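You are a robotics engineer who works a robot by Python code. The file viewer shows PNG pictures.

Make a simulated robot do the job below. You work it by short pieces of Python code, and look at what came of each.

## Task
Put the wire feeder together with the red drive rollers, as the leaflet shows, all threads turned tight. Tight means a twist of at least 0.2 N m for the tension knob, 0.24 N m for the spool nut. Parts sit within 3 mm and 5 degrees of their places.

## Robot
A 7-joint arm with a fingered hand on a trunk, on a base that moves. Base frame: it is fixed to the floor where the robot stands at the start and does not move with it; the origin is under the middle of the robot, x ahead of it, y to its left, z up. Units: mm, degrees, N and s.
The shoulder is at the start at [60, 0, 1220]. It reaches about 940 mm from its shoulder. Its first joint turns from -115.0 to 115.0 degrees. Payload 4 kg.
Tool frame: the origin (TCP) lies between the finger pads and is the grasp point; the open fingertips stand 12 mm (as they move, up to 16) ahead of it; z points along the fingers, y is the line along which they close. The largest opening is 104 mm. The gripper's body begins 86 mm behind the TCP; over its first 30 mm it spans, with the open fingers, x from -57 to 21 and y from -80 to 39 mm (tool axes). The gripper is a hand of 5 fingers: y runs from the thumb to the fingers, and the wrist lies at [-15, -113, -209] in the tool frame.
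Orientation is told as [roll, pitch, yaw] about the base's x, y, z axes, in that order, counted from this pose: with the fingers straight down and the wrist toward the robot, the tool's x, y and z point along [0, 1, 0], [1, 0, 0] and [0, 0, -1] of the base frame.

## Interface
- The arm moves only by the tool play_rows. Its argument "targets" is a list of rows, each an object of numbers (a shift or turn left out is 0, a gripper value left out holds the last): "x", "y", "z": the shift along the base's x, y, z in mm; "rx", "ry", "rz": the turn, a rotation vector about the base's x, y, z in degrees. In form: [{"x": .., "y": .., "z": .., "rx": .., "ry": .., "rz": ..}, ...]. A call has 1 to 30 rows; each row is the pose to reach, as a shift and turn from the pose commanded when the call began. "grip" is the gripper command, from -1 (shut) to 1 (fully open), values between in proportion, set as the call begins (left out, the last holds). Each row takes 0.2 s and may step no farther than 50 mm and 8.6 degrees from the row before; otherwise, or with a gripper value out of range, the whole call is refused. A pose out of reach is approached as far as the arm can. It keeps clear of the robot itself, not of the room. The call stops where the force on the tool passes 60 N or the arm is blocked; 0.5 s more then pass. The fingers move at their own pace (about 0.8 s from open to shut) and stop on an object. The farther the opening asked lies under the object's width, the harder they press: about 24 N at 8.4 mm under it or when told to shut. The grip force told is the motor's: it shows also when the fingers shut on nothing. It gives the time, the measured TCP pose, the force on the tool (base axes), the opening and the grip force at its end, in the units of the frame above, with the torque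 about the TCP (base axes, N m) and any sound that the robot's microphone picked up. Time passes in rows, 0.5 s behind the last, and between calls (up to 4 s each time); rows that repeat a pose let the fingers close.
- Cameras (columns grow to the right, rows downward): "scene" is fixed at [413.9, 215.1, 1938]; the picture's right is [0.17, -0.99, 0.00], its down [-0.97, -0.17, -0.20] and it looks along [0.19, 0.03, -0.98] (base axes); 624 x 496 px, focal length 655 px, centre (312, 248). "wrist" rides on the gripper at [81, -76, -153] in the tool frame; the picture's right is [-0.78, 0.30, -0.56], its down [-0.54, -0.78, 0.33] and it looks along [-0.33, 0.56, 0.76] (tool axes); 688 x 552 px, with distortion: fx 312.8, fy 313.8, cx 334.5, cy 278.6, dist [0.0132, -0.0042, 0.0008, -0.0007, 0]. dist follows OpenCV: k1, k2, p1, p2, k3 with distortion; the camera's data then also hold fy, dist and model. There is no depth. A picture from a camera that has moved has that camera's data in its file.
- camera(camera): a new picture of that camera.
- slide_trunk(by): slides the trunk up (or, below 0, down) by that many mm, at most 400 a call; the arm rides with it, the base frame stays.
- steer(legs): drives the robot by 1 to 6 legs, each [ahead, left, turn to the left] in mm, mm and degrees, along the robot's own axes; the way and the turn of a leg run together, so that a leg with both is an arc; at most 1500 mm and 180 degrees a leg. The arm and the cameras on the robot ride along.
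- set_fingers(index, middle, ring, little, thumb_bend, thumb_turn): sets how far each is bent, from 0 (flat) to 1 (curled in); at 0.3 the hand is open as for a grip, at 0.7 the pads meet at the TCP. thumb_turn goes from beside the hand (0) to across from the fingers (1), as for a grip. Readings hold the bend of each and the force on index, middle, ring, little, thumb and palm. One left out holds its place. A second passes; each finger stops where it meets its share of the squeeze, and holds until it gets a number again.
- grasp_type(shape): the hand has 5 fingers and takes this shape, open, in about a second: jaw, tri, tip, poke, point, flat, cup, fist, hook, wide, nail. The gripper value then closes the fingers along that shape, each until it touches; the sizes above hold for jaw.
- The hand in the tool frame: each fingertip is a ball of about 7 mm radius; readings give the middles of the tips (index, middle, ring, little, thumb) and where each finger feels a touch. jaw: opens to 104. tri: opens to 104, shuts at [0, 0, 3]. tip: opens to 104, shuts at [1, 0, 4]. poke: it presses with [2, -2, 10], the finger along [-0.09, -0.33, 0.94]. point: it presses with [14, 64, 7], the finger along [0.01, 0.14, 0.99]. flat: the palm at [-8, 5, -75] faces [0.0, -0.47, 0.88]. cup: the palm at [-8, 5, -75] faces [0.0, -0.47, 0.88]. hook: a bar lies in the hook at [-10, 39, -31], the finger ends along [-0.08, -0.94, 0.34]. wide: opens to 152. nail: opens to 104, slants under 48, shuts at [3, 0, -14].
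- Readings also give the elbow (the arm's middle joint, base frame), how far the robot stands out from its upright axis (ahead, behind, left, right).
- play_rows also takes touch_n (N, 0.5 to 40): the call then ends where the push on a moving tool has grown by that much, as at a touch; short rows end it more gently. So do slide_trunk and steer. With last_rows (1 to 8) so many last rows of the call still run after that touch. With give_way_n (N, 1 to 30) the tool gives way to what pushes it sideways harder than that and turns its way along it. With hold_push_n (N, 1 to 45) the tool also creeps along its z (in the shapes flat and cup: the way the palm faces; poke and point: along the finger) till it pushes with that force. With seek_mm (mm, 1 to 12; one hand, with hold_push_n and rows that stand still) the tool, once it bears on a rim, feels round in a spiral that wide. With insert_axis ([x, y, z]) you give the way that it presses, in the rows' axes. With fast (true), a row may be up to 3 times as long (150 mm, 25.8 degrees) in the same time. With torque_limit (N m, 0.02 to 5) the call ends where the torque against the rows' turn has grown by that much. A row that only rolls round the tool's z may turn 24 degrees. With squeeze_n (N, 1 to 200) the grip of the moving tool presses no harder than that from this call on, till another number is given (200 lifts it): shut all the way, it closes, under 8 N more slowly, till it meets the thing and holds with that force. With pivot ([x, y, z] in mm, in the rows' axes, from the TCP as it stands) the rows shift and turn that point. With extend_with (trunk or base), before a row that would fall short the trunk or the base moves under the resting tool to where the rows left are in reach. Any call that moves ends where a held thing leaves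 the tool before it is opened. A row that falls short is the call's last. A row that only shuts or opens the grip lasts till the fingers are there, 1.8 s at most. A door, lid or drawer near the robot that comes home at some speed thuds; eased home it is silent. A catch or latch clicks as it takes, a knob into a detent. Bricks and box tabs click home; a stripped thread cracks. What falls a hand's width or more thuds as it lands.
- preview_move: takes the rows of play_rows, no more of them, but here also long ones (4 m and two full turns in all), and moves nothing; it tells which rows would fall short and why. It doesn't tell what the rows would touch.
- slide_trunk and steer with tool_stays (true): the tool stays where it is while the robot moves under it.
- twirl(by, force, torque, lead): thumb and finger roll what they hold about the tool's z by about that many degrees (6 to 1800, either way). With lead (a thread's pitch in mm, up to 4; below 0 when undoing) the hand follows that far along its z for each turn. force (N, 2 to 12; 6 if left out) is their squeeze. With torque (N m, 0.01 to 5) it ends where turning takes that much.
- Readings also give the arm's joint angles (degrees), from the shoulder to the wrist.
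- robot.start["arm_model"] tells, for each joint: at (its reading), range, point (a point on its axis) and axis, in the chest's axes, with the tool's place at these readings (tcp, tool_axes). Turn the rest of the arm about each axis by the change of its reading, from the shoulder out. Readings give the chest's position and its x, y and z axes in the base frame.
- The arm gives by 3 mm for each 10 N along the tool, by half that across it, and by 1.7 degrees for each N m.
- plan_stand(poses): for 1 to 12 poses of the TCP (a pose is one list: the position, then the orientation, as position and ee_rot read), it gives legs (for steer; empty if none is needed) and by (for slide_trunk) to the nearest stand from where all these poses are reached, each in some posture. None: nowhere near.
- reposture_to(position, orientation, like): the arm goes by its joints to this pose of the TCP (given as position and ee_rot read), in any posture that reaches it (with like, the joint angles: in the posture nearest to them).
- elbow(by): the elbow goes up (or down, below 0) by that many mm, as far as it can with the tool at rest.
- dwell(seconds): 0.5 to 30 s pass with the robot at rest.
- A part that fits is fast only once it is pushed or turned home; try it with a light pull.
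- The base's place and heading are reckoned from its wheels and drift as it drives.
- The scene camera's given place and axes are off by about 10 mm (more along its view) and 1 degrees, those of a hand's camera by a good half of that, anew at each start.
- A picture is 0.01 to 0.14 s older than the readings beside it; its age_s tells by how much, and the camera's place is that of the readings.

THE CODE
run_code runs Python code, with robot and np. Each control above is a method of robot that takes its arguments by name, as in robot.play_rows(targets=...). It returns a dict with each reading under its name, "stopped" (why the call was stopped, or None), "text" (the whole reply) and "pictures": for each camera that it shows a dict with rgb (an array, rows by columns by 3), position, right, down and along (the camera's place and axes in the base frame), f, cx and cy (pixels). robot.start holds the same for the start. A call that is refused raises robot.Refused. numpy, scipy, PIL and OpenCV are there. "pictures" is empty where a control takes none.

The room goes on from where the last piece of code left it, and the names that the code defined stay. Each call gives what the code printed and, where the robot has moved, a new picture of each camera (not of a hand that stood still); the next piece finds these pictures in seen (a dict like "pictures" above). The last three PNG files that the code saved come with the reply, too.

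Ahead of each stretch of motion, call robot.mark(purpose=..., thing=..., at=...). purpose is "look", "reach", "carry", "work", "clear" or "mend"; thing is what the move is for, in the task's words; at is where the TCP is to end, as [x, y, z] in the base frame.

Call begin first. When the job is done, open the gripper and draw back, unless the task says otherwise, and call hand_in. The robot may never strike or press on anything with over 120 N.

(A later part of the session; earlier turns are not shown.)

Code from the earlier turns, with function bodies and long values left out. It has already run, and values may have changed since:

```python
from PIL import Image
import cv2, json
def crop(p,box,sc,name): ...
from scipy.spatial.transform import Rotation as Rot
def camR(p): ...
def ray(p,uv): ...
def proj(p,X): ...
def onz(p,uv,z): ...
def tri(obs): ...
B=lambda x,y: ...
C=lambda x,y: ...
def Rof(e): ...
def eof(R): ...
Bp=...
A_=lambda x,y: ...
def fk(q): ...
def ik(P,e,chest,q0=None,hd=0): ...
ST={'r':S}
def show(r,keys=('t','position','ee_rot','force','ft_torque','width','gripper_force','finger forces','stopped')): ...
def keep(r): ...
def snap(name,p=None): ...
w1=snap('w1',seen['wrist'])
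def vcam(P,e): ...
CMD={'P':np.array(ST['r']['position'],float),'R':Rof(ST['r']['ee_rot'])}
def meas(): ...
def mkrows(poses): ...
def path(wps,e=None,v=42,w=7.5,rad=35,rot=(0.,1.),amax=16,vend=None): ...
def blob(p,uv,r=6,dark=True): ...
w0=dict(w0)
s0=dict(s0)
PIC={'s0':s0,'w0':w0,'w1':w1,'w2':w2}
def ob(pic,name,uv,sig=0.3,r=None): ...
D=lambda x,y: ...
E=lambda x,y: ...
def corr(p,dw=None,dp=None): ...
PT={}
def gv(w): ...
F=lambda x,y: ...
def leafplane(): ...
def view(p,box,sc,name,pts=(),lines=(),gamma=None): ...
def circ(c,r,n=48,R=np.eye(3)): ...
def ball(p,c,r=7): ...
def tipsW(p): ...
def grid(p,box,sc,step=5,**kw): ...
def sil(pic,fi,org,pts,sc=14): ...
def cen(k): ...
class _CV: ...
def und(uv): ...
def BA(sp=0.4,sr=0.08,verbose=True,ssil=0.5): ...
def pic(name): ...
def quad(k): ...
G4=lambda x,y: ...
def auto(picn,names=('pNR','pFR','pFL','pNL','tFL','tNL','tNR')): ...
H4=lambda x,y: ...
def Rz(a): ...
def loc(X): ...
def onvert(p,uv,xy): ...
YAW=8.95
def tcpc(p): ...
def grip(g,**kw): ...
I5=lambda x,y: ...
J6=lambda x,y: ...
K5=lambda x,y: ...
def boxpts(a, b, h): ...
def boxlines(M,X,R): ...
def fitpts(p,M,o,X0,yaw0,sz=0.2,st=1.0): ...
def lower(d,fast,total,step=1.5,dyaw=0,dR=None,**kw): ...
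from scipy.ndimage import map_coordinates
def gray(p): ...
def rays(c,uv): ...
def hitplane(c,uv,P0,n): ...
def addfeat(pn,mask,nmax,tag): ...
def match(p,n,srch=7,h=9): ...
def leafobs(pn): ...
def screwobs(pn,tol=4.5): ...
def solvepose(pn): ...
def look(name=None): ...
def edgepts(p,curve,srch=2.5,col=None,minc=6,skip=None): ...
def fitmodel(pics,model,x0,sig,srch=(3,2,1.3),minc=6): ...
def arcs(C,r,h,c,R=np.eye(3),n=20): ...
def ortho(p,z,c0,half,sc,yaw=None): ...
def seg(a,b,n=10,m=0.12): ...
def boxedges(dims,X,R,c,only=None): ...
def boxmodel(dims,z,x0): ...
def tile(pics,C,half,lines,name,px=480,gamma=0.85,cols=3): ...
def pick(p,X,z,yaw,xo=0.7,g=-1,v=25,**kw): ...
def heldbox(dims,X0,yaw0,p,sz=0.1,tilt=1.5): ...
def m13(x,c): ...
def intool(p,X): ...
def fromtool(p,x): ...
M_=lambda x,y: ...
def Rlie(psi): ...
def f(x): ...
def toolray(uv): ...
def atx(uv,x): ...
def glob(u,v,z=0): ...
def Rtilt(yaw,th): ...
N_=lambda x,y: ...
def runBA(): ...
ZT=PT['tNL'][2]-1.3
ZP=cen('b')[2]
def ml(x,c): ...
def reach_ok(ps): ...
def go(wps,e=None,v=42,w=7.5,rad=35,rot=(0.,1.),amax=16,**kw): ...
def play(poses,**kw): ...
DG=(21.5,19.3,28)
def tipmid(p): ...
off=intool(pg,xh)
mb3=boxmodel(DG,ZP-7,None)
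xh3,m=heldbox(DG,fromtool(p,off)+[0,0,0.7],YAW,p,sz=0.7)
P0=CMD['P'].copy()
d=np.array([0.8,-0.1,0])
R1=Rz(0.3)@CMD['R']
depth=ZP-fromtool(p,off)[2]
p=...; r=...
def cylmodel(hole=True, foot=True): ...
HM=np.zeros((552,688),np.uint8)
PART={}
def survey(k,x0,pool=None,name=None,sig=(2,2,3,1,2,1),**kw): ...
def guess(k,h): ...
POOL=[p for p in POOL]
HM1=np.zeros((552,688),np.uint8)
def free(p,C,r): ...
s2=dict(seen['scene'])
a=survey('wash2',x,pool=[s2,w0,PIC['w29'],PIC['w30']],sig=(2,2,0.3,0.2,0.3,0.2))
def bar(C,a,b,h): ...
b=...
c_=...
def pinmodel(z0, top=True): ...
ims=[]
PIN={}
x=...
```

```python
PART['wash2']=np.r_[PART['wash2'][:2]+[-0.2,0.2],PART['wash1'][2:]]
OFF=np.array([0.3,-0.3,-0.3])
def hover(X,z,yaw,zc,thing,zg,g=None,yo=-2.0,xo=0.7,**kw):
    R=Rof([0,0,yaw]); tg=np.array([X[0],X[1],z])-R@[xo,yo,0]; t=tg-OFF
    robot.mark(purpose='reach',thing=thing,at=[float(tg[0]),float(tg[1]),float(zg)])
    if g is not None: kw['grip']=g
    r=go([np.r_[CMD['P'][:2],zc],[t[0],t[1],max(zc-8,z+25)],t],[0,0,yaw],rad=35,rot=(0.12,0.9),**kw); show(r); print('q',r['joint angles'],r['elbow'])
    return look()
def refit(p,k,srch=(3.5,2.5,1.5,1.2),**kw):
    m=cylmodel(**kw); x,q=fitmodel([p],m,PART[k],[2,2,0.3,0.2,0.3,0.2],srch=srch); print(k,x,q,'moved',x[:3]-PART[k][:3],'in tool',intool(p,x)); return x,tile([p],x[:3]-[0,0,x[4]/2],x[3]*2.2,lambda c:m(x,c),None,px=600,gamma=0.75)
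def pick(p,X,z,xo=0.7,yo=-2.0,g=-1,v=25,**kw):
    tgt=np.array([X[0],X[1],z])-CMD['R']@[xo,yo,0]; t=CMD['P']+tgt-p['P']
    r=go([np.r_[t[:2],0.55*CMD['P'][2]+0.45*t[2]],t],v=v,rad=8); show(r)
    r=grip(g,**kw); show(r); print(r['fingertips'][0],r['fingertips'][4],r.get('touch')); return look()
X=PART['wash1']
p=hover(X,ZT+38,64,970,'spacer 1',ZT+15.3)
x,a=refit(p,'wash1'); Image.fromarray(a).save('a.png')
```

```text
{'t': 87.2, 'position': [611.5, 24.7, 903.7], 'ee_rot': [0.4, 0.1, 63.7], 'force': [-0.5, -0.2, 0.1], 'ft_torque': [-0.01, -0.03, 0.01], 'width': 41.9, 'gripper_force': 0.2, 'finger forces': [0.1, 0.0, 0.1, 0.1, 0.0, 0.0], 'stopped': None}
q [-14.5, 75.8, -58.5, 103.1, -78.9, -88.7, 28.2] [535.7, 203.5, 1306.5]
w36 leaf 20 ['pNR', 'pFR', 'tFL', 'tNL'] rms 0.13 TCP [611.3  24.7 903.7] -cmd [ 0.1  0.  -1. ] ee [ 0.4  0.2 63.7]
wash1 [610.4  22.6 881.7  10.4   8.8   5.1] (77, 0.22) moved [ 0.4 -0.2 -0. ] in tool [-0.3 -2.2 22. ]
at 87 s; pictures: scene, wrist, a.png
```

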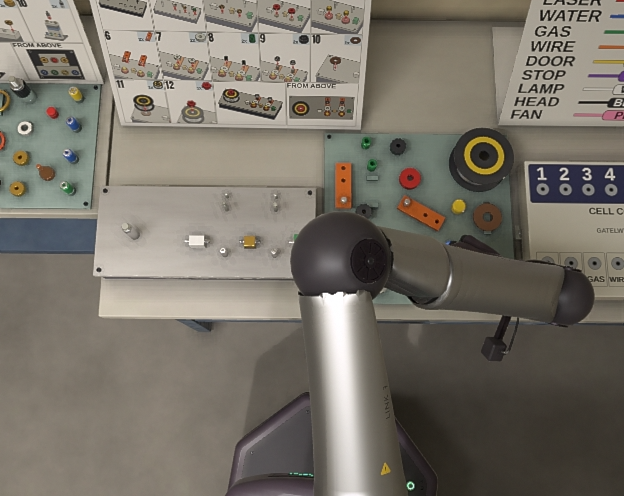

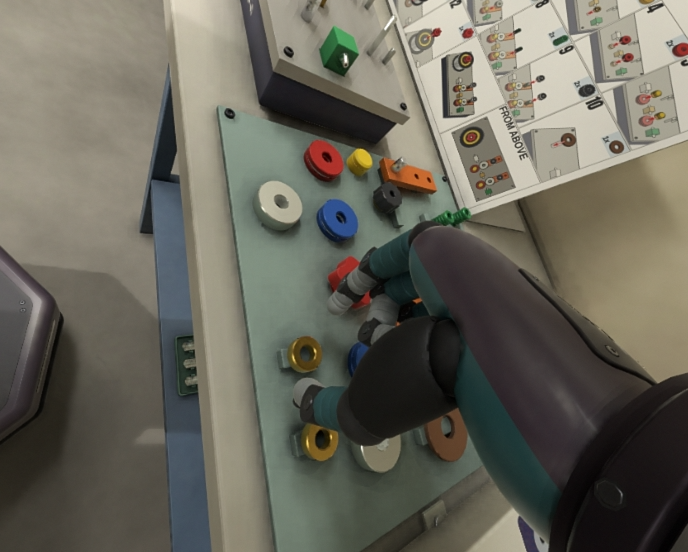

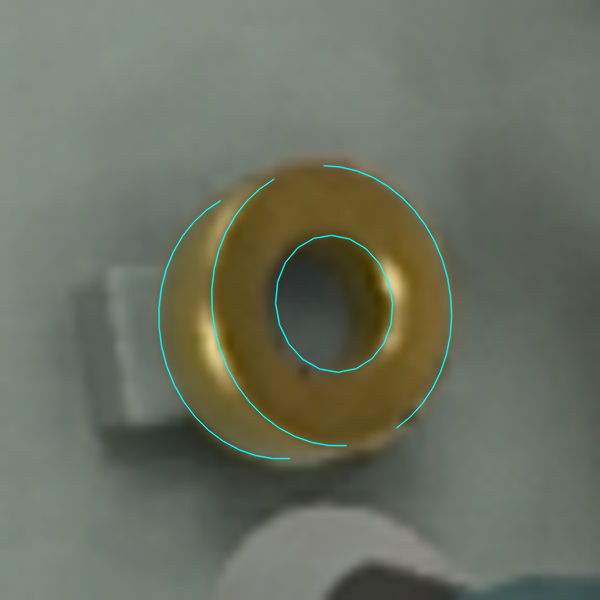

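```python
CH={'w':None}
def edgepts(p,curve,srch=2.5,col=None,minc=6,skip=None):
    c=corr(p); uv=proj(c,curve); t=np.gradient(uv,axis=0); nrm=np.c_[t[:,1],-t[:,0]]; nrm/=np.linalg.norm(nrm,axis=1)[:,None]+1e-9
    s=np.arange(-srch-.5,srch+.51,0.25); Q=uv[:,None]+s[None,:,None]*nrm[:,None]; H,W=p['rgb'].shape[:2]
    x0=max(0,int(Q[...,0].min())-5);y0=max(0,int(Q[...,1].min())-5); sub=p['rgb'][y0:int(Q[...,1].max())+7,x0:int(Q[...,0].max())+7].astype(float)
    if sub.size==0: return []
    w=getattr(curve,'ch',CH['w'])
    if w is not None: sub=w(sub)[...,None]
    V=np.stack([map_coordinates(sub[...,k],[Q[...,1]-y0,Q[...,0]-x0],order=3,mode='nearest') for k in range(sub.shape[2])],-1)
    g=np.linalg.norm(V[:,4:]-V[:,:-4],axis=2); ss=s[2:-2]; out=[]
    for i in range(len(uv)):
        if not(2<uv[i,0]<W-3 and 2<uv[i,1]<H-3): continue
        j=(g[i]*np.exp(-.5*(ss/srch)**2)).argmax()
        while 0<j<len(ss)-1 and max(g[i,j-1],g[i,j+1])>g[i,j]: j+=1 if g[i,j+1]>g[i,j-1] else -1
        if 0<j<len(ss)-1 and g[i,j]>minc:
            d=ss[j]+0.25*0.5*(g[i,j-1]-g[i,j+1])/(g[i,j-1]-2*g[i,j]+g[i,j+1]-1e-9); out.append((i,uv[i]+d*nrm[i],nrm[i],g[i,j]))
    return out
BRASS=lambda a:250*(a[...,0]-a[...,2])/(a.sum(-1)+30)
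RED=lambda a:200*(a[...,0]-a[...,1])/(a.sum(-1)+30)
YEL=lambda a:250*(0.5*(a[...,0]+a[...,1])-a[...,2])/(a.sum(-1)+30)
GRN=lambda a:300*(a[...,1]-0.5*(a[...,0]+a[...,2]))/(a.sum(-1)+30)
def silmodel(x,c): return arcs(x[:3],x[3],x[4],c,n=26)[:2]
CH['w']=BRASS
x,q=fitmodel([p,PIC['w4'],PIC['w16']],silmodel,[610,22.8,881.7,11,6.5],[2,2,1,.5,1]); print(x,q)
x2,q=fitmodel([p,s2,w0],silmodel,np.r_[PART['wash2'][:2],x[2:]],[2,2,.05,.05,.05]); print(x2,q)
CH['w']=None
PART['wash1'][:5]=x; PART['wash2'][:5]=x2
pg=pick(p,x,x[2]-x[4]/2+3.5)
view(pg,(275,300,365,395),9,'a.png',gamma=0.7,lines=silmodel(x,corr(pg)))
```

```text
[610.2  22.8 882.1  10.1   8.6] (155, 0.21)
[618.1 -27.1 882.1  10.5   8.6] (140, 0.3)
{'t': 88.3, 'position': [613.5, 23.5, 882.5], 'ee_rot': [0.4, 0.1, 63.7], 'force': [-0.4, -0.3, 0.1], 'ft_torque': [-0.01, -0.02, -0.01], 'width': 41.9, 'gripper_force': 0.1, 'finger forces': [0.0, 0.0, 0.0, 0.0, 0.0, 0.0], 'stopped': None}
{'t': 90.2, 'position': [612.1, 23.4, 881.0], 'ee_rot': [0.4, 0.1, 63.7], 'force': [-0.3, -0.1, 0.4], 'ft_torque': [0.02, 0.01, 0.05], 'width': 15.3, 'gripper_force': 8.0, 'finger forces': [7.7, 0.1, 0.0, 0.0, 7.7, 0.1], 'stopped': None}
[1.4, 11.9, 3.5] [-0.2, -19.5, 3.4] [[1.3, 7.2, 3.7], None, None, None, [-1.1, -14.0, 2.3]]
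w37 leaf 18 ['pNR', 'pFR', 'tFL', 'tNL'] rms 0.14 TCP [612.3  23.9 882.1] -cmd [ 0.7 -0.3 -0.2] ee [ 0.4  0.2 63.7]
at 90 s; pictures: scene, wrist, a.png
```

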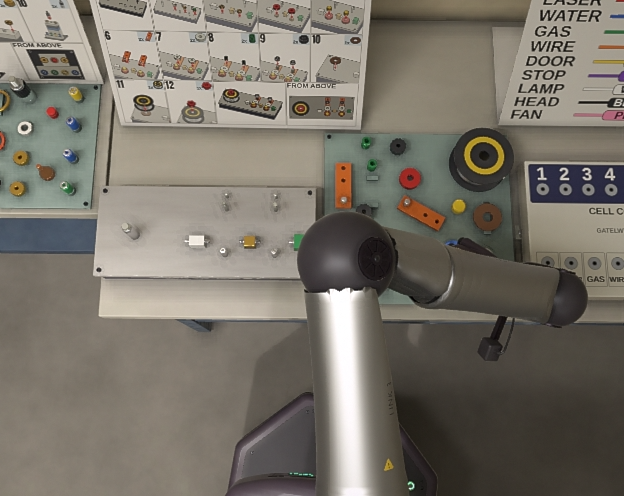

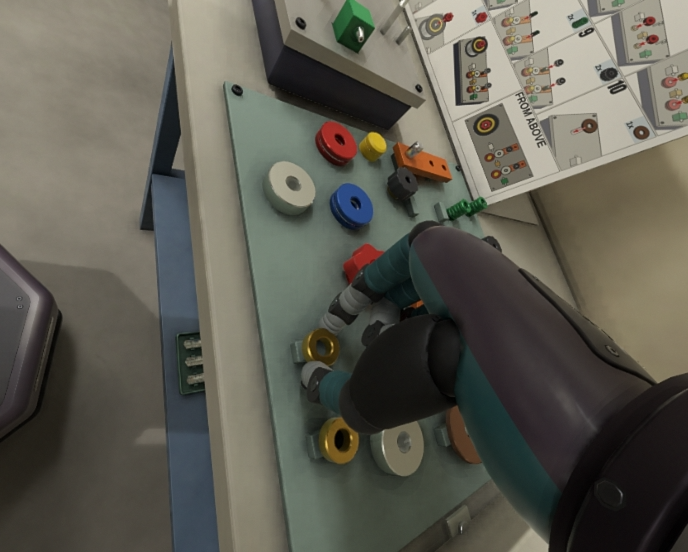

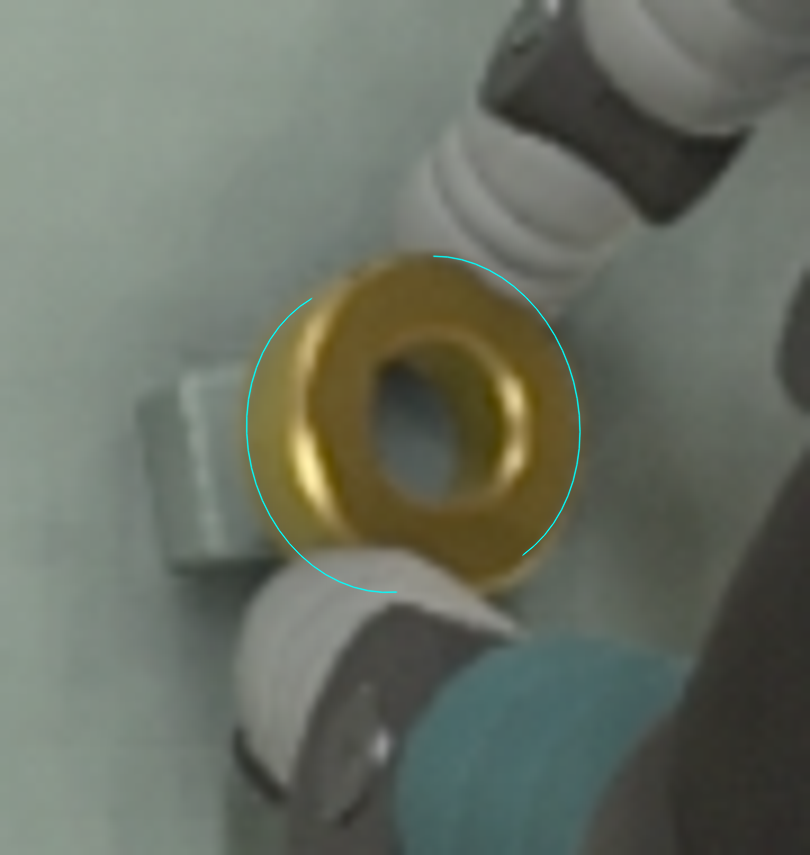

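```python
def rarcs(C,r,h,f,c,R=np.eye(3),n=30,span=1.5):
    """silhouette of a cylinder with rounded rims (fillet f): far arc of the top, near arc of the foot"""
    C=np.array(C); d=R.T@(C-c['position']); a0=np.arctan2(d[1],d[0]); out=[]
    for a,z in((a0+np.linspace(-span,span,n),-f),(a0+np.pi+np.linspace(-span,span,n),-h+f)):
        rad=np.c_[np.cos(a),np.sin(a),0*a]@R.T; tg=np.c_[-np.sin(a),np.cos(a),0*a]@R.T
        P=C+(r-f)*rad+z*R[:,2]; nn=np.cross(tg,P-c['position']); nn/=np.linalg.norm(nn,axis=1)[:,None]; nn*=np.sign((nn*rad).sum(1))[:,None]
        out.append(P+f*nn)
    return out
def unhidden(p,curves,extra=()):
    """index sets of the curve points that the thumb does not hide"""
    c=corr(p); tp=p['tips'][4]; B_=[(fromtool(p,tp),8.8),(fromtool(p,tp+[0,-6,-10]),10),(fromtool(p,tp+[0,-11,-20]),11),(fromtool(p,[2,-36,-46]),16),(fromtool(p,[2,-30,-62]),21)]+list(extra); out=[]
    for cv in curves:
        d=cv-c['position']; L_=np.linalg.norm(d,axis=1); d=d/L_[:,None]; ok=np.ones(len(cv),bool)
        for b,rr in B_:
            v=b-c['position']; ok&=~((np.linalg.norm(np.cross(d,v),axis=1)<rr)&(d@v<L_+3))
        out.append(ok)
    return out
def runs(ok):
    ix=np.flatnonzero(ok); return [g for g in np.split(ix,np.flatnonzero(np.diff(ix)>1)+1) if len(g)>=3]
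def heldcyl(p,C0,r,h,f,rh=None,sz=0.15,tilt=1.5,sxy=2,srch=(3.5,2.2,1.4,1.2),minc=5,sr=0.05):
    def full(x,c):
        R=Rot.from_euler('xy',x[3:5],degrees=True).as_matrix(); top=x[:3]+R[:,2]*h/2
        return rarcs(top,x[5],h,f,c,R)+([circ(top,rh,28,R)] if rh else [])
    x0=np.r_[np.array(C0[:3])-[0,0,h/2],0,0,r]; sel=[(k,g) for k,ok in enumerate(unhidden(p,full(x0,corr(p)))) for g in runs(ok)]
    def m(x,c): cs=full(x,c); return [cs[k][g] for k,g in sel]
    x,q=fitmodel([p],m,x0,[sxy,sxy,sz,tilt,tilt,sr],srch=srch,minc=minc); print('held mid',x,q,'in tool',intool(p,x))
    return x,(lambda c:m(x,c))
xw,q=fitmodel([PIC['w36'],PIC['w4'],PIC['w16']],lambda x,c:rarcs(x[:3],x[3],x[4],1.0,c),[610.2,22.8,882.3,11,8],[2,2,1,.5,1]); print(xw,q)
WR,WH=xw[3],xw[4]
xh,L_=heldcyl(pg,xw,WR,WH,1.0)
a=tile([pg],xh[:3],20,L_,None,px=700,gamma=0.7)
off=intool(pg,xh)
def carry(pin,off,gap,zc,thing,zend,yaw=None,**kw):
    """bring the held part's point off to gap above pin (x,y,z)"""
    yaw=YAW if yaw is None else yaw
    t=np.array(pin[:3])+[0,0,gap]-Rof([0,0,yaw])@off-OFF
    robot.mark(purpose='carry',thing=thing,at=[float(t[0]),float(t[1]),float(zend)])
    kw.setdefault('v',40); kw.setdefault('amax',13)
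    r=go([np.r_[CMD['P'][:2],zc],[t[0],t[1],zc],t],[0,0,yaw],rad=30,rot=(0.1,0.8),**kw); show(r); print(r['fingertips'][0],r['fingertips'][4],'q',r['joint angles'])
    return look()
p=carry(PIN['sh1'],off,WH/2+4,975,'spacer 1',ZP+13)
xh2,L_=heldcyl(p,fromtool(p,off)+[0,0,WH/2],WR,WH,1.0); print('to pin',PIN['sh1'][:3]-xh2[:3])
Image.fromarray(np.hstack([a,tile([p],xh2[:3]-[0,0,6],24,lambda c:L_(c)+pinmodel(ZP)(PIN['sh1'],c),None,px=700,gamma=0.7)])).save('a.png')
```

```text
[610.1  22.5 881.9  11.    7.5] (167, 0.16)
held mid [609.7  22.5 878.1   0.2  -1.   10.9] (45, 0.16) in tool [ 1.6 -2.4  4. ]
{'t': 93.9, 'position': [599.8, 381.8, 951.7], 'ee_rot': [0.2, -0.1, 9.0], 'force': [0.5, -0.2, -1.0], 'ft_torque': [0.03, -0.01, 0.0], 'width': 15.3, 'gripper_force': 8.5, 'finger forces': [7.4, 0.0, 0.1, 0.0, 7.4, 0.1], 'stopped': None}
[1.4, 11.9, 3.5] [0.7, -18.9, 3.0] q [-78.5, 55.1, -48.3, 116.5, -51.1, -15.4, 100.3]
w38 leaf 26 ['pNR', 'pFL', 'tNL'] rms 0.06 TCP [599.8 381.8 951.1] -cmd [ 0.7 -0.6  0.2] ee [0.3 0.1 8.9]
held mid [596.9 383.  947.1  -0.3  -1.3  11. ] (40, 0.23) in tool [ 1.6 -2.7  4.1]
to pin [-0.1  0.3 -8.3]
at 94 s; pictures: scene, wrist, a.png
```

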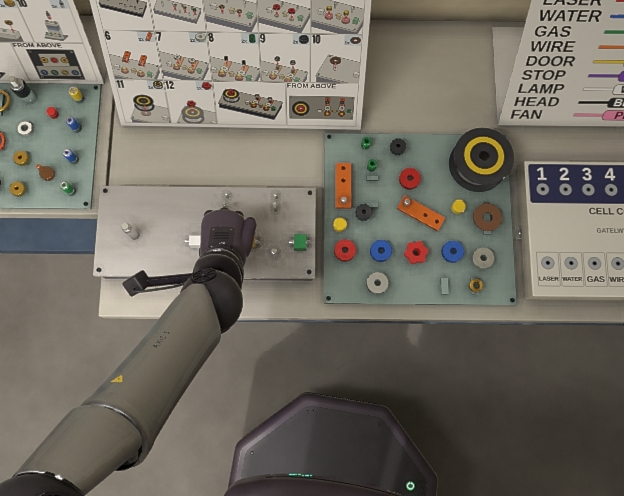

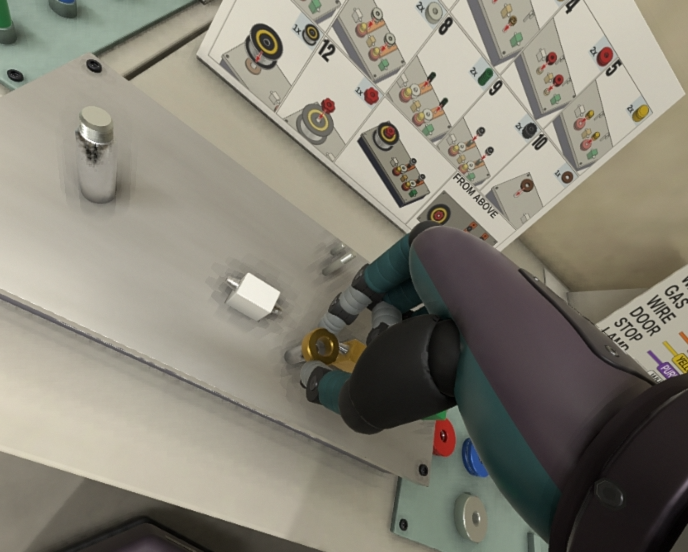

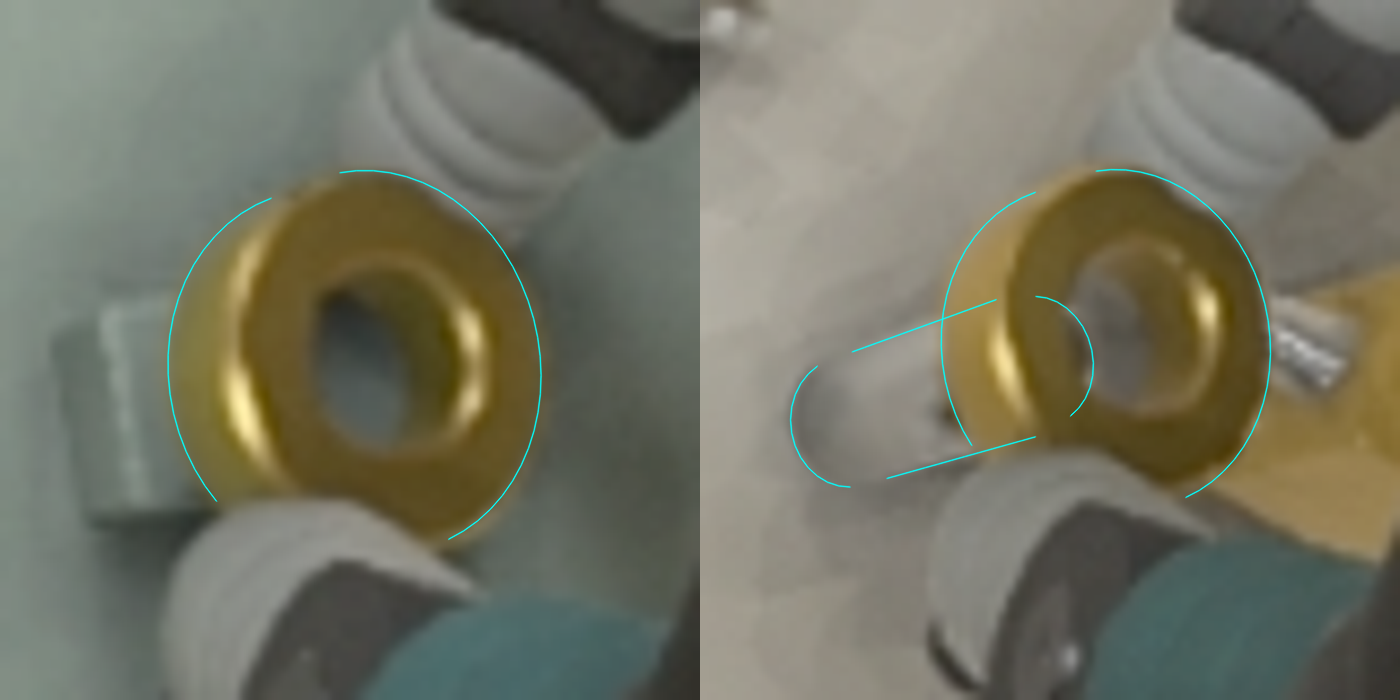

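```python
def slide(d,zs,dR=None,**kw):
    P0=CMD['P'].copy(); d=np.array([d[0],d[1],0.]); R1=CMD['R'] if dR is None else dR@CMD['R']
    return play([(P0+d*(0.8 if i==0 else 1)-[0,0,z],R1) for i,z in enumerate(zs)],**kw)
def ramp(gap,total,slow=6,step=3.5):
    zs=[gap*0.35,gap*0.7]+list(np.arange(gap*0.7+1.5,min(gap+slow,total),1.5))
    n=int(np.ceil((total-zs[-1])/step)); return zs+list(np.linspace(zs[-1],total,n+1)[1:])
d=PIN['sh1'][:3]-xh2[:3]; tot=p['P'][2]-(ZP+12.5)
r=slide(d,ramp(-d[2]-WH/2,tot),touch_n=3); show(r)
p=look(); print('foot over plate',fromtool(p,off)[2]-WH/2-ZP)
if p['P'][2]<ZP+20:
    robot.mark(purpose='clear',thing='spacer 1',at=[600,382,970])
    r=grip(gv(40)); show(r); p=look()
tile([p],[*PIN['sh1'][:2],ZP+12],28,lambda c:rarcs([*PIN['sh1'][:2],ZP+WH],WR,WH,1,c),'a.png',px=700,gamma=0.7)
```

```text
{'t': 96.7, 'position': [599.8, 383.1, 923.2], 'ee_rot': [0.2, -0.1, 9.0], 'force': [0.9, -1.3, 2.0], 'ft_torque': [-0.02, 0.0, -0.03], 'width': 15.3, 'gripper_force': 7.8, 'finger forces': [9.9, 0.1, 0.0, 0.1, 7.7, 0.1], 'stopped': None}
w39 leaf 25 ['pNR', 'pFL', 'tNL'] rms 0.09 TCP [599.8 382.4 922.2] -cmd [ 0.7 -0.3  0.6] ee [0.3 0.  8.9]
foot over plate 5.058156741854191
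{'t': 98.8, 'position': [599.4, 383.1, 922.8], 'ee_rot': [0.5, 0.0, 8.9], 'force': [-1.4, 0.6, 1.9], 'ft_torque': [0.02, -0.06, -0.01], 'width': 37.4, 'gripper_force': 0.0, 'finger forces': [1.5, 0.1, 0.0, 0.0, 0.0, 0.0], 'stopped': None}
w40 leaf 25 ['pNR', 'pFL', 'tNL'] rms 0.09 TCP [599.5 382.4 921.8] -cmd [ 0.4 -0.3  0.2] ee [0.3 0.1 8.9]
at 99 s; pictures: scene, wrist, a.png
```

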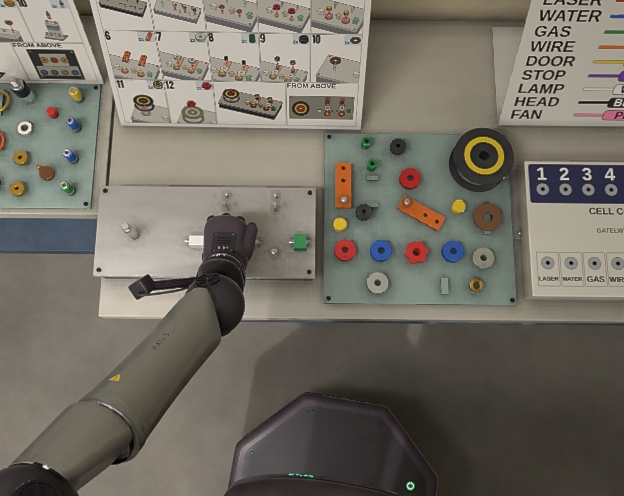

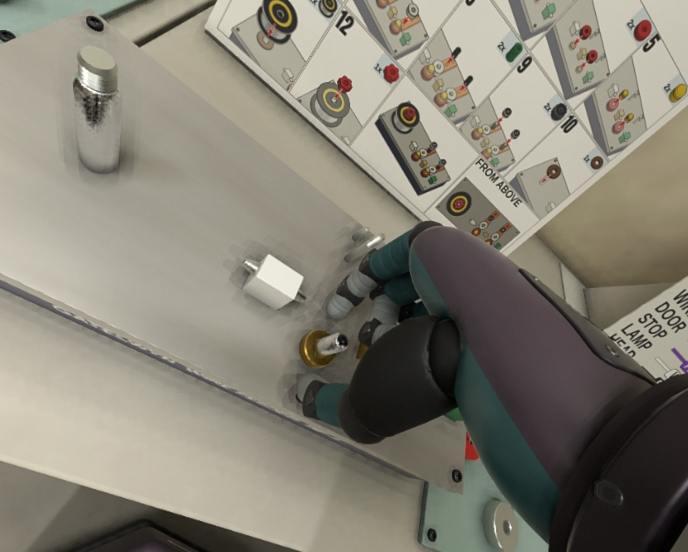

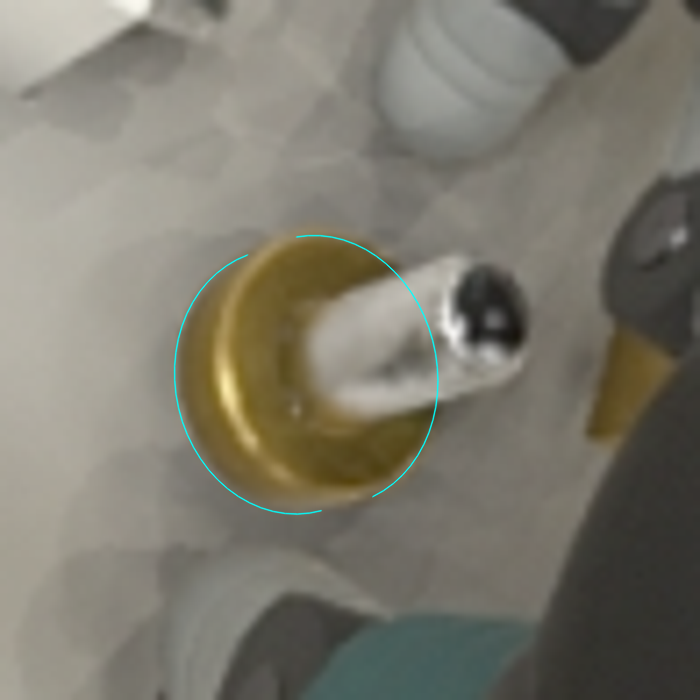

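```python
OFF=np.array([0.5,-0.3,0.])
def standcyl(ps,X,r,h,f,rh=None,sig=(2,2,0.2),srch=(3.5,2.5,1.5,1.2)):
    def m(x,c): return rarcs(x,r,h,f,c)+([circ(x,rh,24)] if rh else [])
    x,q=fitmodel(ps,m,X[:3],sig,srch=srch); print('standing',x,q,'moved',x-X[:3]); return x,(lambda c:m(x,c))
X,_=standcyl([PIC['w36'],PIC['w37'],s2],np.r_[PART['wash2'][:2],xw[2]],WR,WH,1.0)
p=hover(X,ZT+38,62,972,'spacer 2',ZT+15.3)
x,L_=standcyl([p],X,WR,WH,1.0); a=tile([p],x,24,L_,None,px=500)
assert np.linalg.norm(x-X)<1.5
pg=pick(p,x,x[2]-WH/2+3.5,xo=1.0,yo=-2.5)
xh,L_=heldcyl(pg,x,WR,WH,1.0)
b=tile([pg],xh[:3],20,L_,None,px=500,gamma=0.7)
off=intool(pg,xh)
assert ST['r']['finger forces'][0]>5 and ST['r']['width']>12
p=carry(PIN['sh2'],off,WH/2+4,975,'spacer 2',ZP+14)
xh2,L_=heldcyl(p,fromtool(p,off)+[0,0,WH/2],WR,WH,1.0); print('to pin',PIN['sh2'][:3]-xh2[:3])
Image.fromarray(np.hstack([a,b,tile([p],xh2[:3]-[0,0,6],24,lambda c:L_(c)+pinmodel(ZP)(PIN['sh2'],c),None,px=500,gamma=0.7)])).save('a.png')
```

```text
standing [617.3 -26.6 882.4] (142, 0.14) moved [-0.7  0.5  0.5]
{'t': 103.0, 'position': [618.5, -23.9, 903.2], 'ee_rot': [0.2, 0.0, 61.9], 'force': [-0.8, 0.1, -0.2], 'ft_torque': [0.03, 0.01, 0.0], 'width': 41.1, 'gripper_force': 0.1, 'finger forces': [0.1, 0.0, 0.0, 0.0, 0.0, 0.0], 'stopped': None}
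q [-8.2, 78.9, -60.8, 97.5, -78.9, -91.9, 29.2] [544.7, 168.6, 1287.5]
w41 leaf 14 ['pFR', 'tFL', 'tNL', 'tNR'] rms 0.14 TCP [617.7 -24.  904.3] -cmd [-0.7  0.9 -0.1] ee [ 0.3  0.1 61.8]
standing [617.6 -26.6 882.4] (59, 0.14) moved [ 0.3 -0.  -0. ]
{'t': 104.2, 'position': [621.6, -24.1, 883.0], 'ee_rot': [0.2, 0.0, 61.9], 'force': [0.5, 1.1, -0.8], 'ft_torque': [-0.02, 0.0, -0.02], 'width': 41.1, 'gripper_force': 0.1, 'finger forces': [0.0, 0.0, 0.0, 0.1, 0.0, 0.0], 'stopped': None}
{'t': 106.0, 'position': [621.3, -24.2, 882.8], 'ee_rot': [0.2, 0.0, 61.8], 'force': [1.1, -0.1, 1.1], 'ft_torque': [-0.02, -0.03, 0.0], 'width': 15.8, 'gripper_force': 8.3, 'finger forces': [7.0, 0.0, 0.0, 0.0, 7.0, 0.0], 'stopped': None}
[0.0, 15.3, 4.2] [-0.3, -17.0, 3.1] [[0.6, 9.6, 3.5], None, None, None, [1.2, -11.5, 3.2]]
w42 leaf 13 ['pFR', 'tFL', 'tNL', 'tNR'] rms 0.17 TCP [620.5 -24.2 882.4] -cmd [0.1 1.5 0.1] ee [ 0.3  0.1 61.8]
held mid [616.6 -28.3 878.6  -0.1  -0.3  11. ] (24, 0.25) in tool [ 1.5 -5.5  3.7]
{'t': 110.3, 'position': [615.5, 304.5, 948.8], 'ee_rot': [0.5, 0.2, 9.1], 'force': [0.1, -0.2, -0.4], 'ft_torque': [-0.01, -0.02, 0.03], 'width': 17.3, 'gripper_force': 3.8, 'finger forces': [3.3, 0.1, 0.1, 0.0, 3.3, 0.0], 'stopped': None}
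[-0.2, 15.3, 3.5] [0.7, -16.8, 3.7] q [-73.9, 60.1, -56.3, 121.8, -49.2, -30.5, 94.1]
w43 leaf 20 ['pNR', 'tNL'] rms 0.06 TCP [614.6 303.9 949.6] -cmd [ 0.5 -0.3 -1. ] ee [0.4 0.2 9. ]
held mid [609.  304.6 945.9  -0.2  -0.3  11. ] (17, 0.19) in tool [ 1.5 -5.4  3.7]
to pin [-0.1 -0.  -6.8]
at 110 s; pictures: scene, wrist, a.png
```

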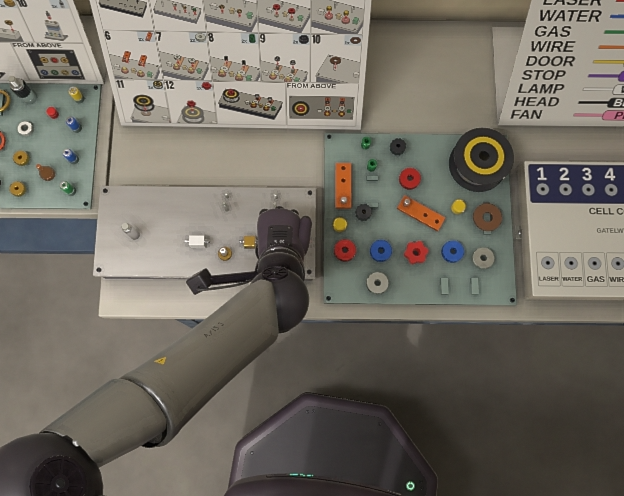

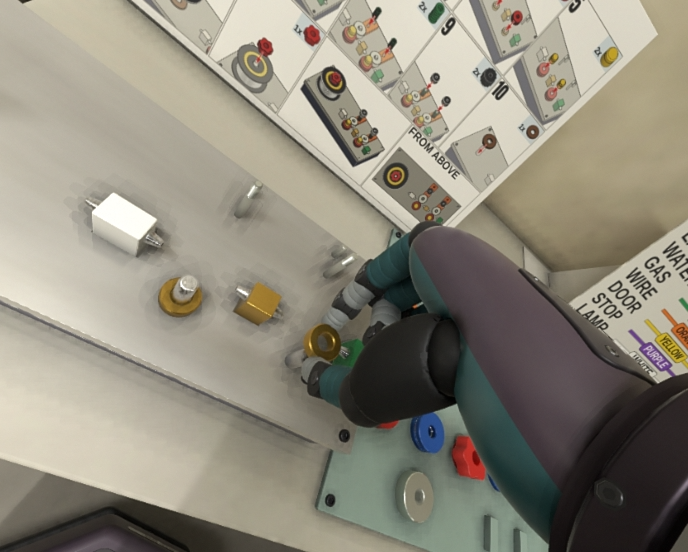

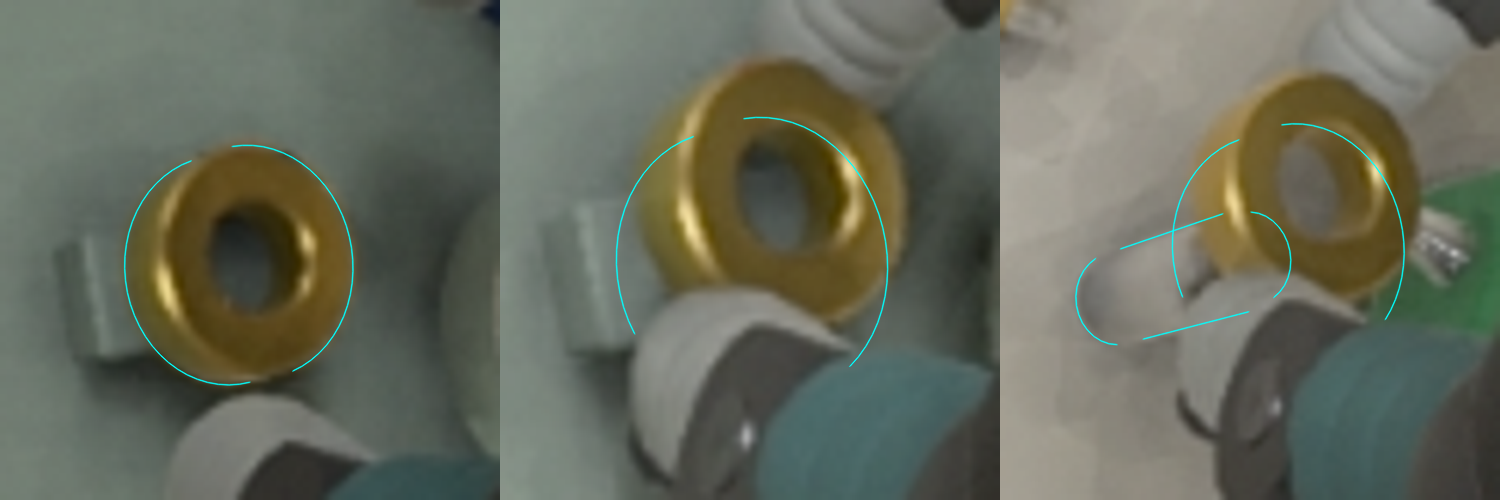

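```python
def score(p,curves):
    c=corr(p); s=0;n=0
    for cv in curves:
        uv=proj(c,cv); t=np.gradient(uv,axis=0); nr=np.c_[t[:,1],-t[:,0]]; nr/=np.linalg.norm(nr,axis=1)[:,None]+1e-9
        V=[np.stack([map_coordinates(p['rgb'][...,k],[(uv+e*nr)[:,1],(uv+e*nr)[:,0]],order=1,output=float) for k in range(3)],-1) for e in(-1,1)]
        s+=np.sqrt(np.linalg.norm(V[0]-V[1],axis=1)).sum(); n+=len(uv)
    return s/n
_held0=heldcyl
def heldcyl(p,C0,r,h,f,rh=None,rng=3.5,**kw):
    c0=tipmid(p); c=corr(p); best=None; C0=np.array([c0[0],c0[1],C0[2]])
    def cur(C): return rarcs(C,r,h,f,c)+([circ(C,rh,28)] if rh else [])
    sel=[(k,g) for k,ok in enumerate(unhidden(p,cur(C0))) for g in runs(ok)]
    for dx in np.arange(-rng,rng+.1,0.5):
        for dy in np.arange(-rng,rng+.1,0.5):
            cs=cur(C0+[dx,dy,0]); s=score(p,[cs[k][g] for k,g in sel])
            if best is None or s>best[0]: best=(s,C0+[dx,dy,0])
    kw.setdefault('srch',(1.8,1.4,1.2))
    return _held0(p,best[1],r,h,f,rh,**kw)
p=look()
xh,L_=heldcyl(pg,x,WR,WH,1.0); b=tile([pg],xh[:3],20,L_,None,px=600,gamma=0.7); off=intool(pg,xh)
xh2,L_=heldcyl(p,fromtool(p,off)+[0,0,WH/2],WR,WH,1.0); print('to pin',PIN['sh2'][:3]-xh2[:3])
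Image.fromarray(np.hstack([b,tile([p],xh2[:3],20,lambda c:L_(c)+pinmodel(ZP)(PIN['sh2'],c),None,px=600,gamma=0.7)])).save('a.png')
```

```text
w44 leaf 20 ['pNR', 'tNL'] rms 0.06 TCP [614.6 303.9 949.6] -cmd [ 0.5 -0.3 -1. ] ee [0.4 0.2 9. ]
held mid [619.  -23.6 878.6  -0.5  -0.8  11. ] (47, 0.15) in tool [ 1.6 -0.2  3.7]
held mid [614.5 305.4 945.8  -0.4  -0.5  11. ] (47, 0.15) in tool [1.4 0.2 3.7]
to pin [-5.6 -0.8 -6.8]
at 110 s; pictures: a.png
```

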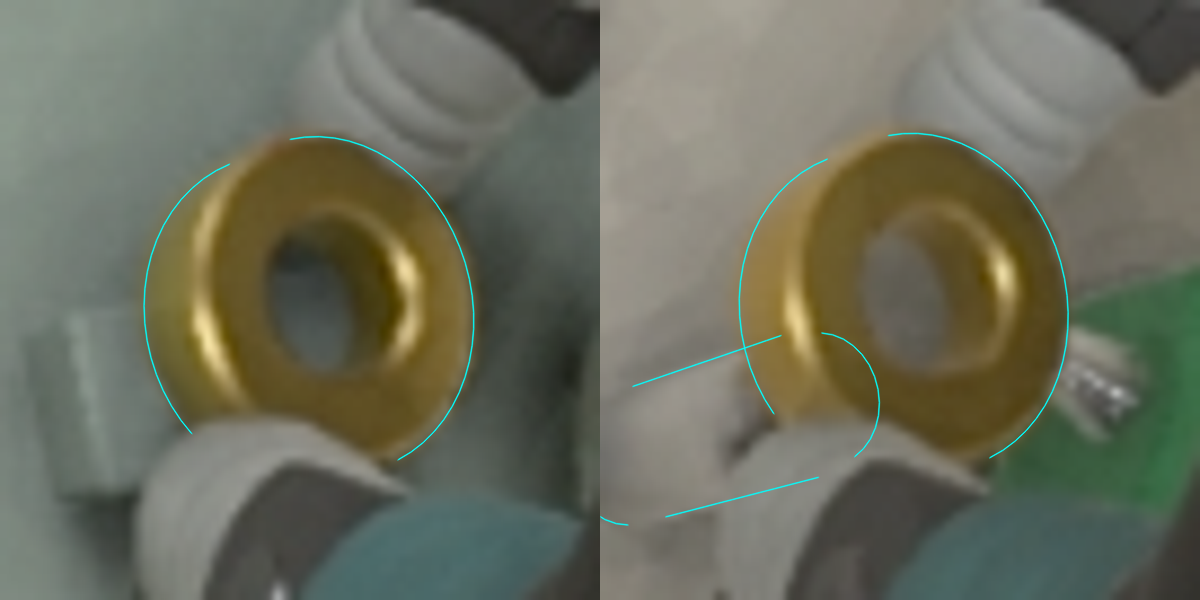

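```python
d=PIN['sh2'][:3]-xh2[:3]; tot=p['P'][2]-(ZP+14); P0=CMD['P'].copy(); dd=np.r_[d[:2],0]
zs=ramp(3,tot)
r=play([(P0+0.6*dd,CMD['R']),(P0+dd-[0,0,0.3],CMD['R'])]+[(P0+dd-[0,0,z],CMD['R']) for z in zs],touch_n=2.5); show(r)
p=look(); print('foot over plate',fromtool(p,off)[2]-WH/2-ZP)
if p['P'][2]<ZP+20:
    robot.mark(purpose='clear',thing='spacer 2',at=[609,304,970])
    r=grip(gv(52)); show(r); p=look()
tile([p],[*PIN['sh2'][:2],ZP+18],30,lambda c:rarcs([*PIN['sh2'][:2],ZP+WH],WR,WH,1,c),'a.png',px=600,gamma=0.7)
```

```text
{'t': 113.7, 'position': [608.3, 302.6, 924.3], 'ee_rot': [0.5, 0.2, 9.0], 'force': [0.7, 0.0, 0.3], 'ft_torque': [-0.02, 0.02, 0.02], 'width': 17.8, 'gripper_force': 4.0, 'finger forces': [3.6, 0.1, 0.0, 0.0, 3.4, 0.0], 'stopped': None}
w45 leaf 18 ['tNL'] rms 0.06 TCP [608.1 302.9 924.6] -cmd [-0.3 -0.6  0.2] ee [0.4 0.3 8.9]
foot over plate 7.725317162482497
{'t': 115.0, 'position': [608.6, 302.4, 923.9], 'ee_rot': [0.5, 0.2, 9.0], 'force': [0.8, -0.8, 0.6], 'ft_torque': [-0.01, -0.02, -0.02], 'width': 51.9, 'gripper_force': 0.1, 'finger forces': [0.0, 0.1, 0.0, 0.0, 0.0, 0.1], 'stopped': None}
w46 leaf 18 ['tNL'] rms 0.07 TCP [608.5 302.6 924.1] -cmd [ 0.  -0.9 -0.3] ee [0.4 0.3 8.9]
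at 115 s; pictures: scene, wrist, a.png
```

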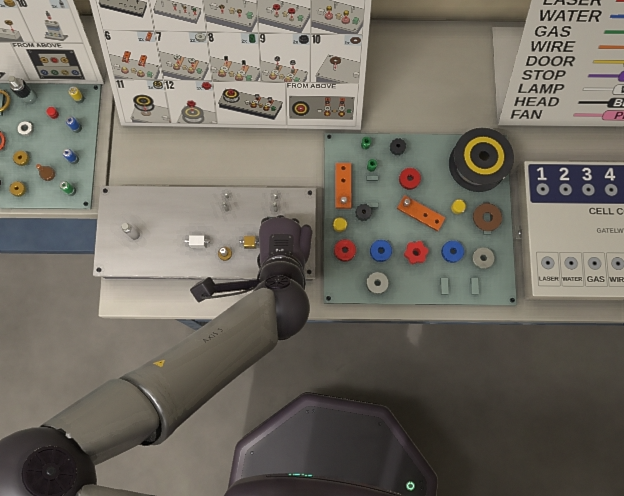

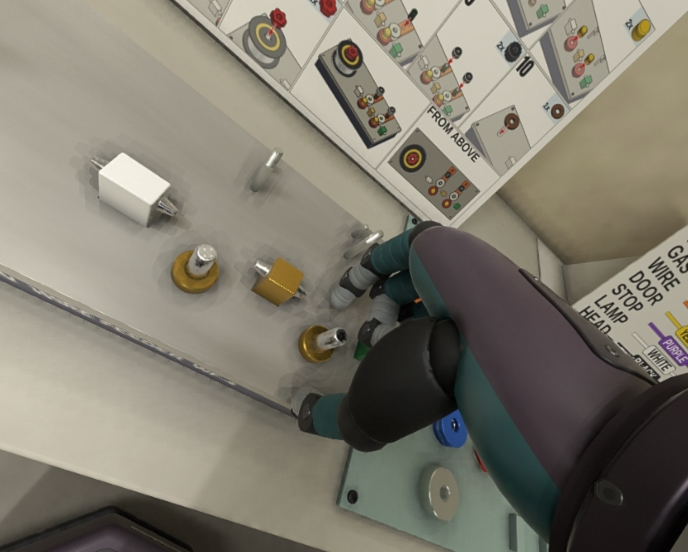

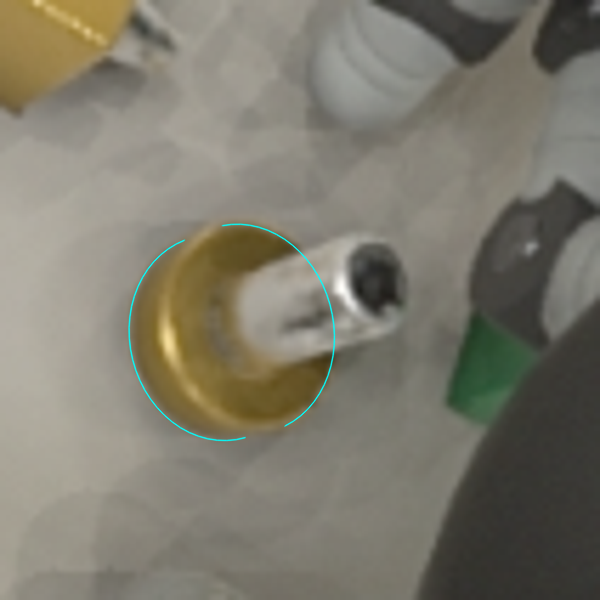

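```python
OFF=np.array([0.2,-0.6,-0.1])
xr,q=fitmodel([PIC[k] for k in('w29','w30','w36','w37','w17','w1')],lambda x,c:rarcs(x[:3],x[3],x[4],0.7,c)+[circ(x[:3],x[5],24)],PART['red1'],[2,2,1,.5,1,.5]); print(xr,xr[2]-ZT,q)
RR,RH=xr[3],xr[4]
p=hover(xr,ZT+42,-18,968,'red drive roller 1',ZT+12.2,yo=-1.5,xo=0.8)
x,L_=standcyl([p],xr,RR,RH,0.7,xr[5]); a=tile([p],x,30,L_,None,px=600)
assert np.linalg.norm(x-xr[:3])<1.5
pg=pick(p,x,ZT+12.2,xo=0.8,yo=-1.5)
xh,L_=heldcyl(pg,x,RR,RH,0.7,xr[5])
Image.fromarray(np.hstack([a,tile([pg],xh[:3],28,L_,None,px=600,gamma=0.7)])).save('a.png')
```

```text
[642.4 194.  877.5  17.9  11.    5.3] 11.165035229506998 (488, 0.16)
{'t': 117.3, 'position': [644.5, 194.0, 907.9], 'ee_rot': [0.3, -0.1, -18.1], 'force': [0.3, -0.6, -1.0], 'ft_torque': [0.02, -0.01, 0.0], 'width': 52.4, 'gripper_force': 0.1, 'finger forces': [0.0, 0.0, 0.0, 0.0, 0.0, 0.1], 'stopped': None}
q [-62.3, 68.6, -53.6, 119.5, -43.1, -23.8, 107.1] [356.1, 409.2, 1347.2]
w47 leaf 2 ['pNR', 'pFR', 'tFL', 'tNL'] rms 0.43 TCP [643.8 193.8 907.2] -cmd [ 0.5  0.4 -1.2] ee [  0.4   0.1 -18.1]
standing [642.4 194.  877.5] (83, 0.16) moved [-0. -0.  0.]
{'t': 118.5, 'position': [642.1, 191.5, 877.9], 'ee_rot': [0.3, -0.1, -18.1], 'force': [-0.1, 0.6, -1.2], 'ft_torque': [0.0, -0.01, 0.01], 'width': 52.4, 'gripper_force': 0.0, 'finger forces': [0.0, 0.0, 0.0, 0.0, 0.0, 0.0], 'stopped': None}
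{'t': 120.4, 'position': [642.0, 191.5, 877.5], 'ee_rot': [0.3, -0.1, -18.1], 'force': [0.1, -0.5, 0.9], 'ft_torque': [0.01, 0.03, 0.01], 'width': 32.2, 'gripper_force': 7.8, 'finger forces': [6.7, 0.0, 0.1, 0.0, 6.7, 0.0], 'stopped': None}
[1.5, 20.6, 3.9] [-0.1, -24.2, 3.0] [[0.7, 16.5, 4.3], None, None, None, [0.1, -19.6, 2.9]]
w48 leaf 1 ['pNR', 'pFR', 'tNL'] rms 0.26 TCP [643.  192.3 878.1] -cmd [-0.  -0.1 -1.7] ee [  0.3   0.  -18.1]
held mid [642.8 194.2 872.   -2.4  -0.7  17.9] (62, 0.15) in tool [ 1.7 -0.8  6.1]
at 120 s; pictures: scene, wrist, a.png
```

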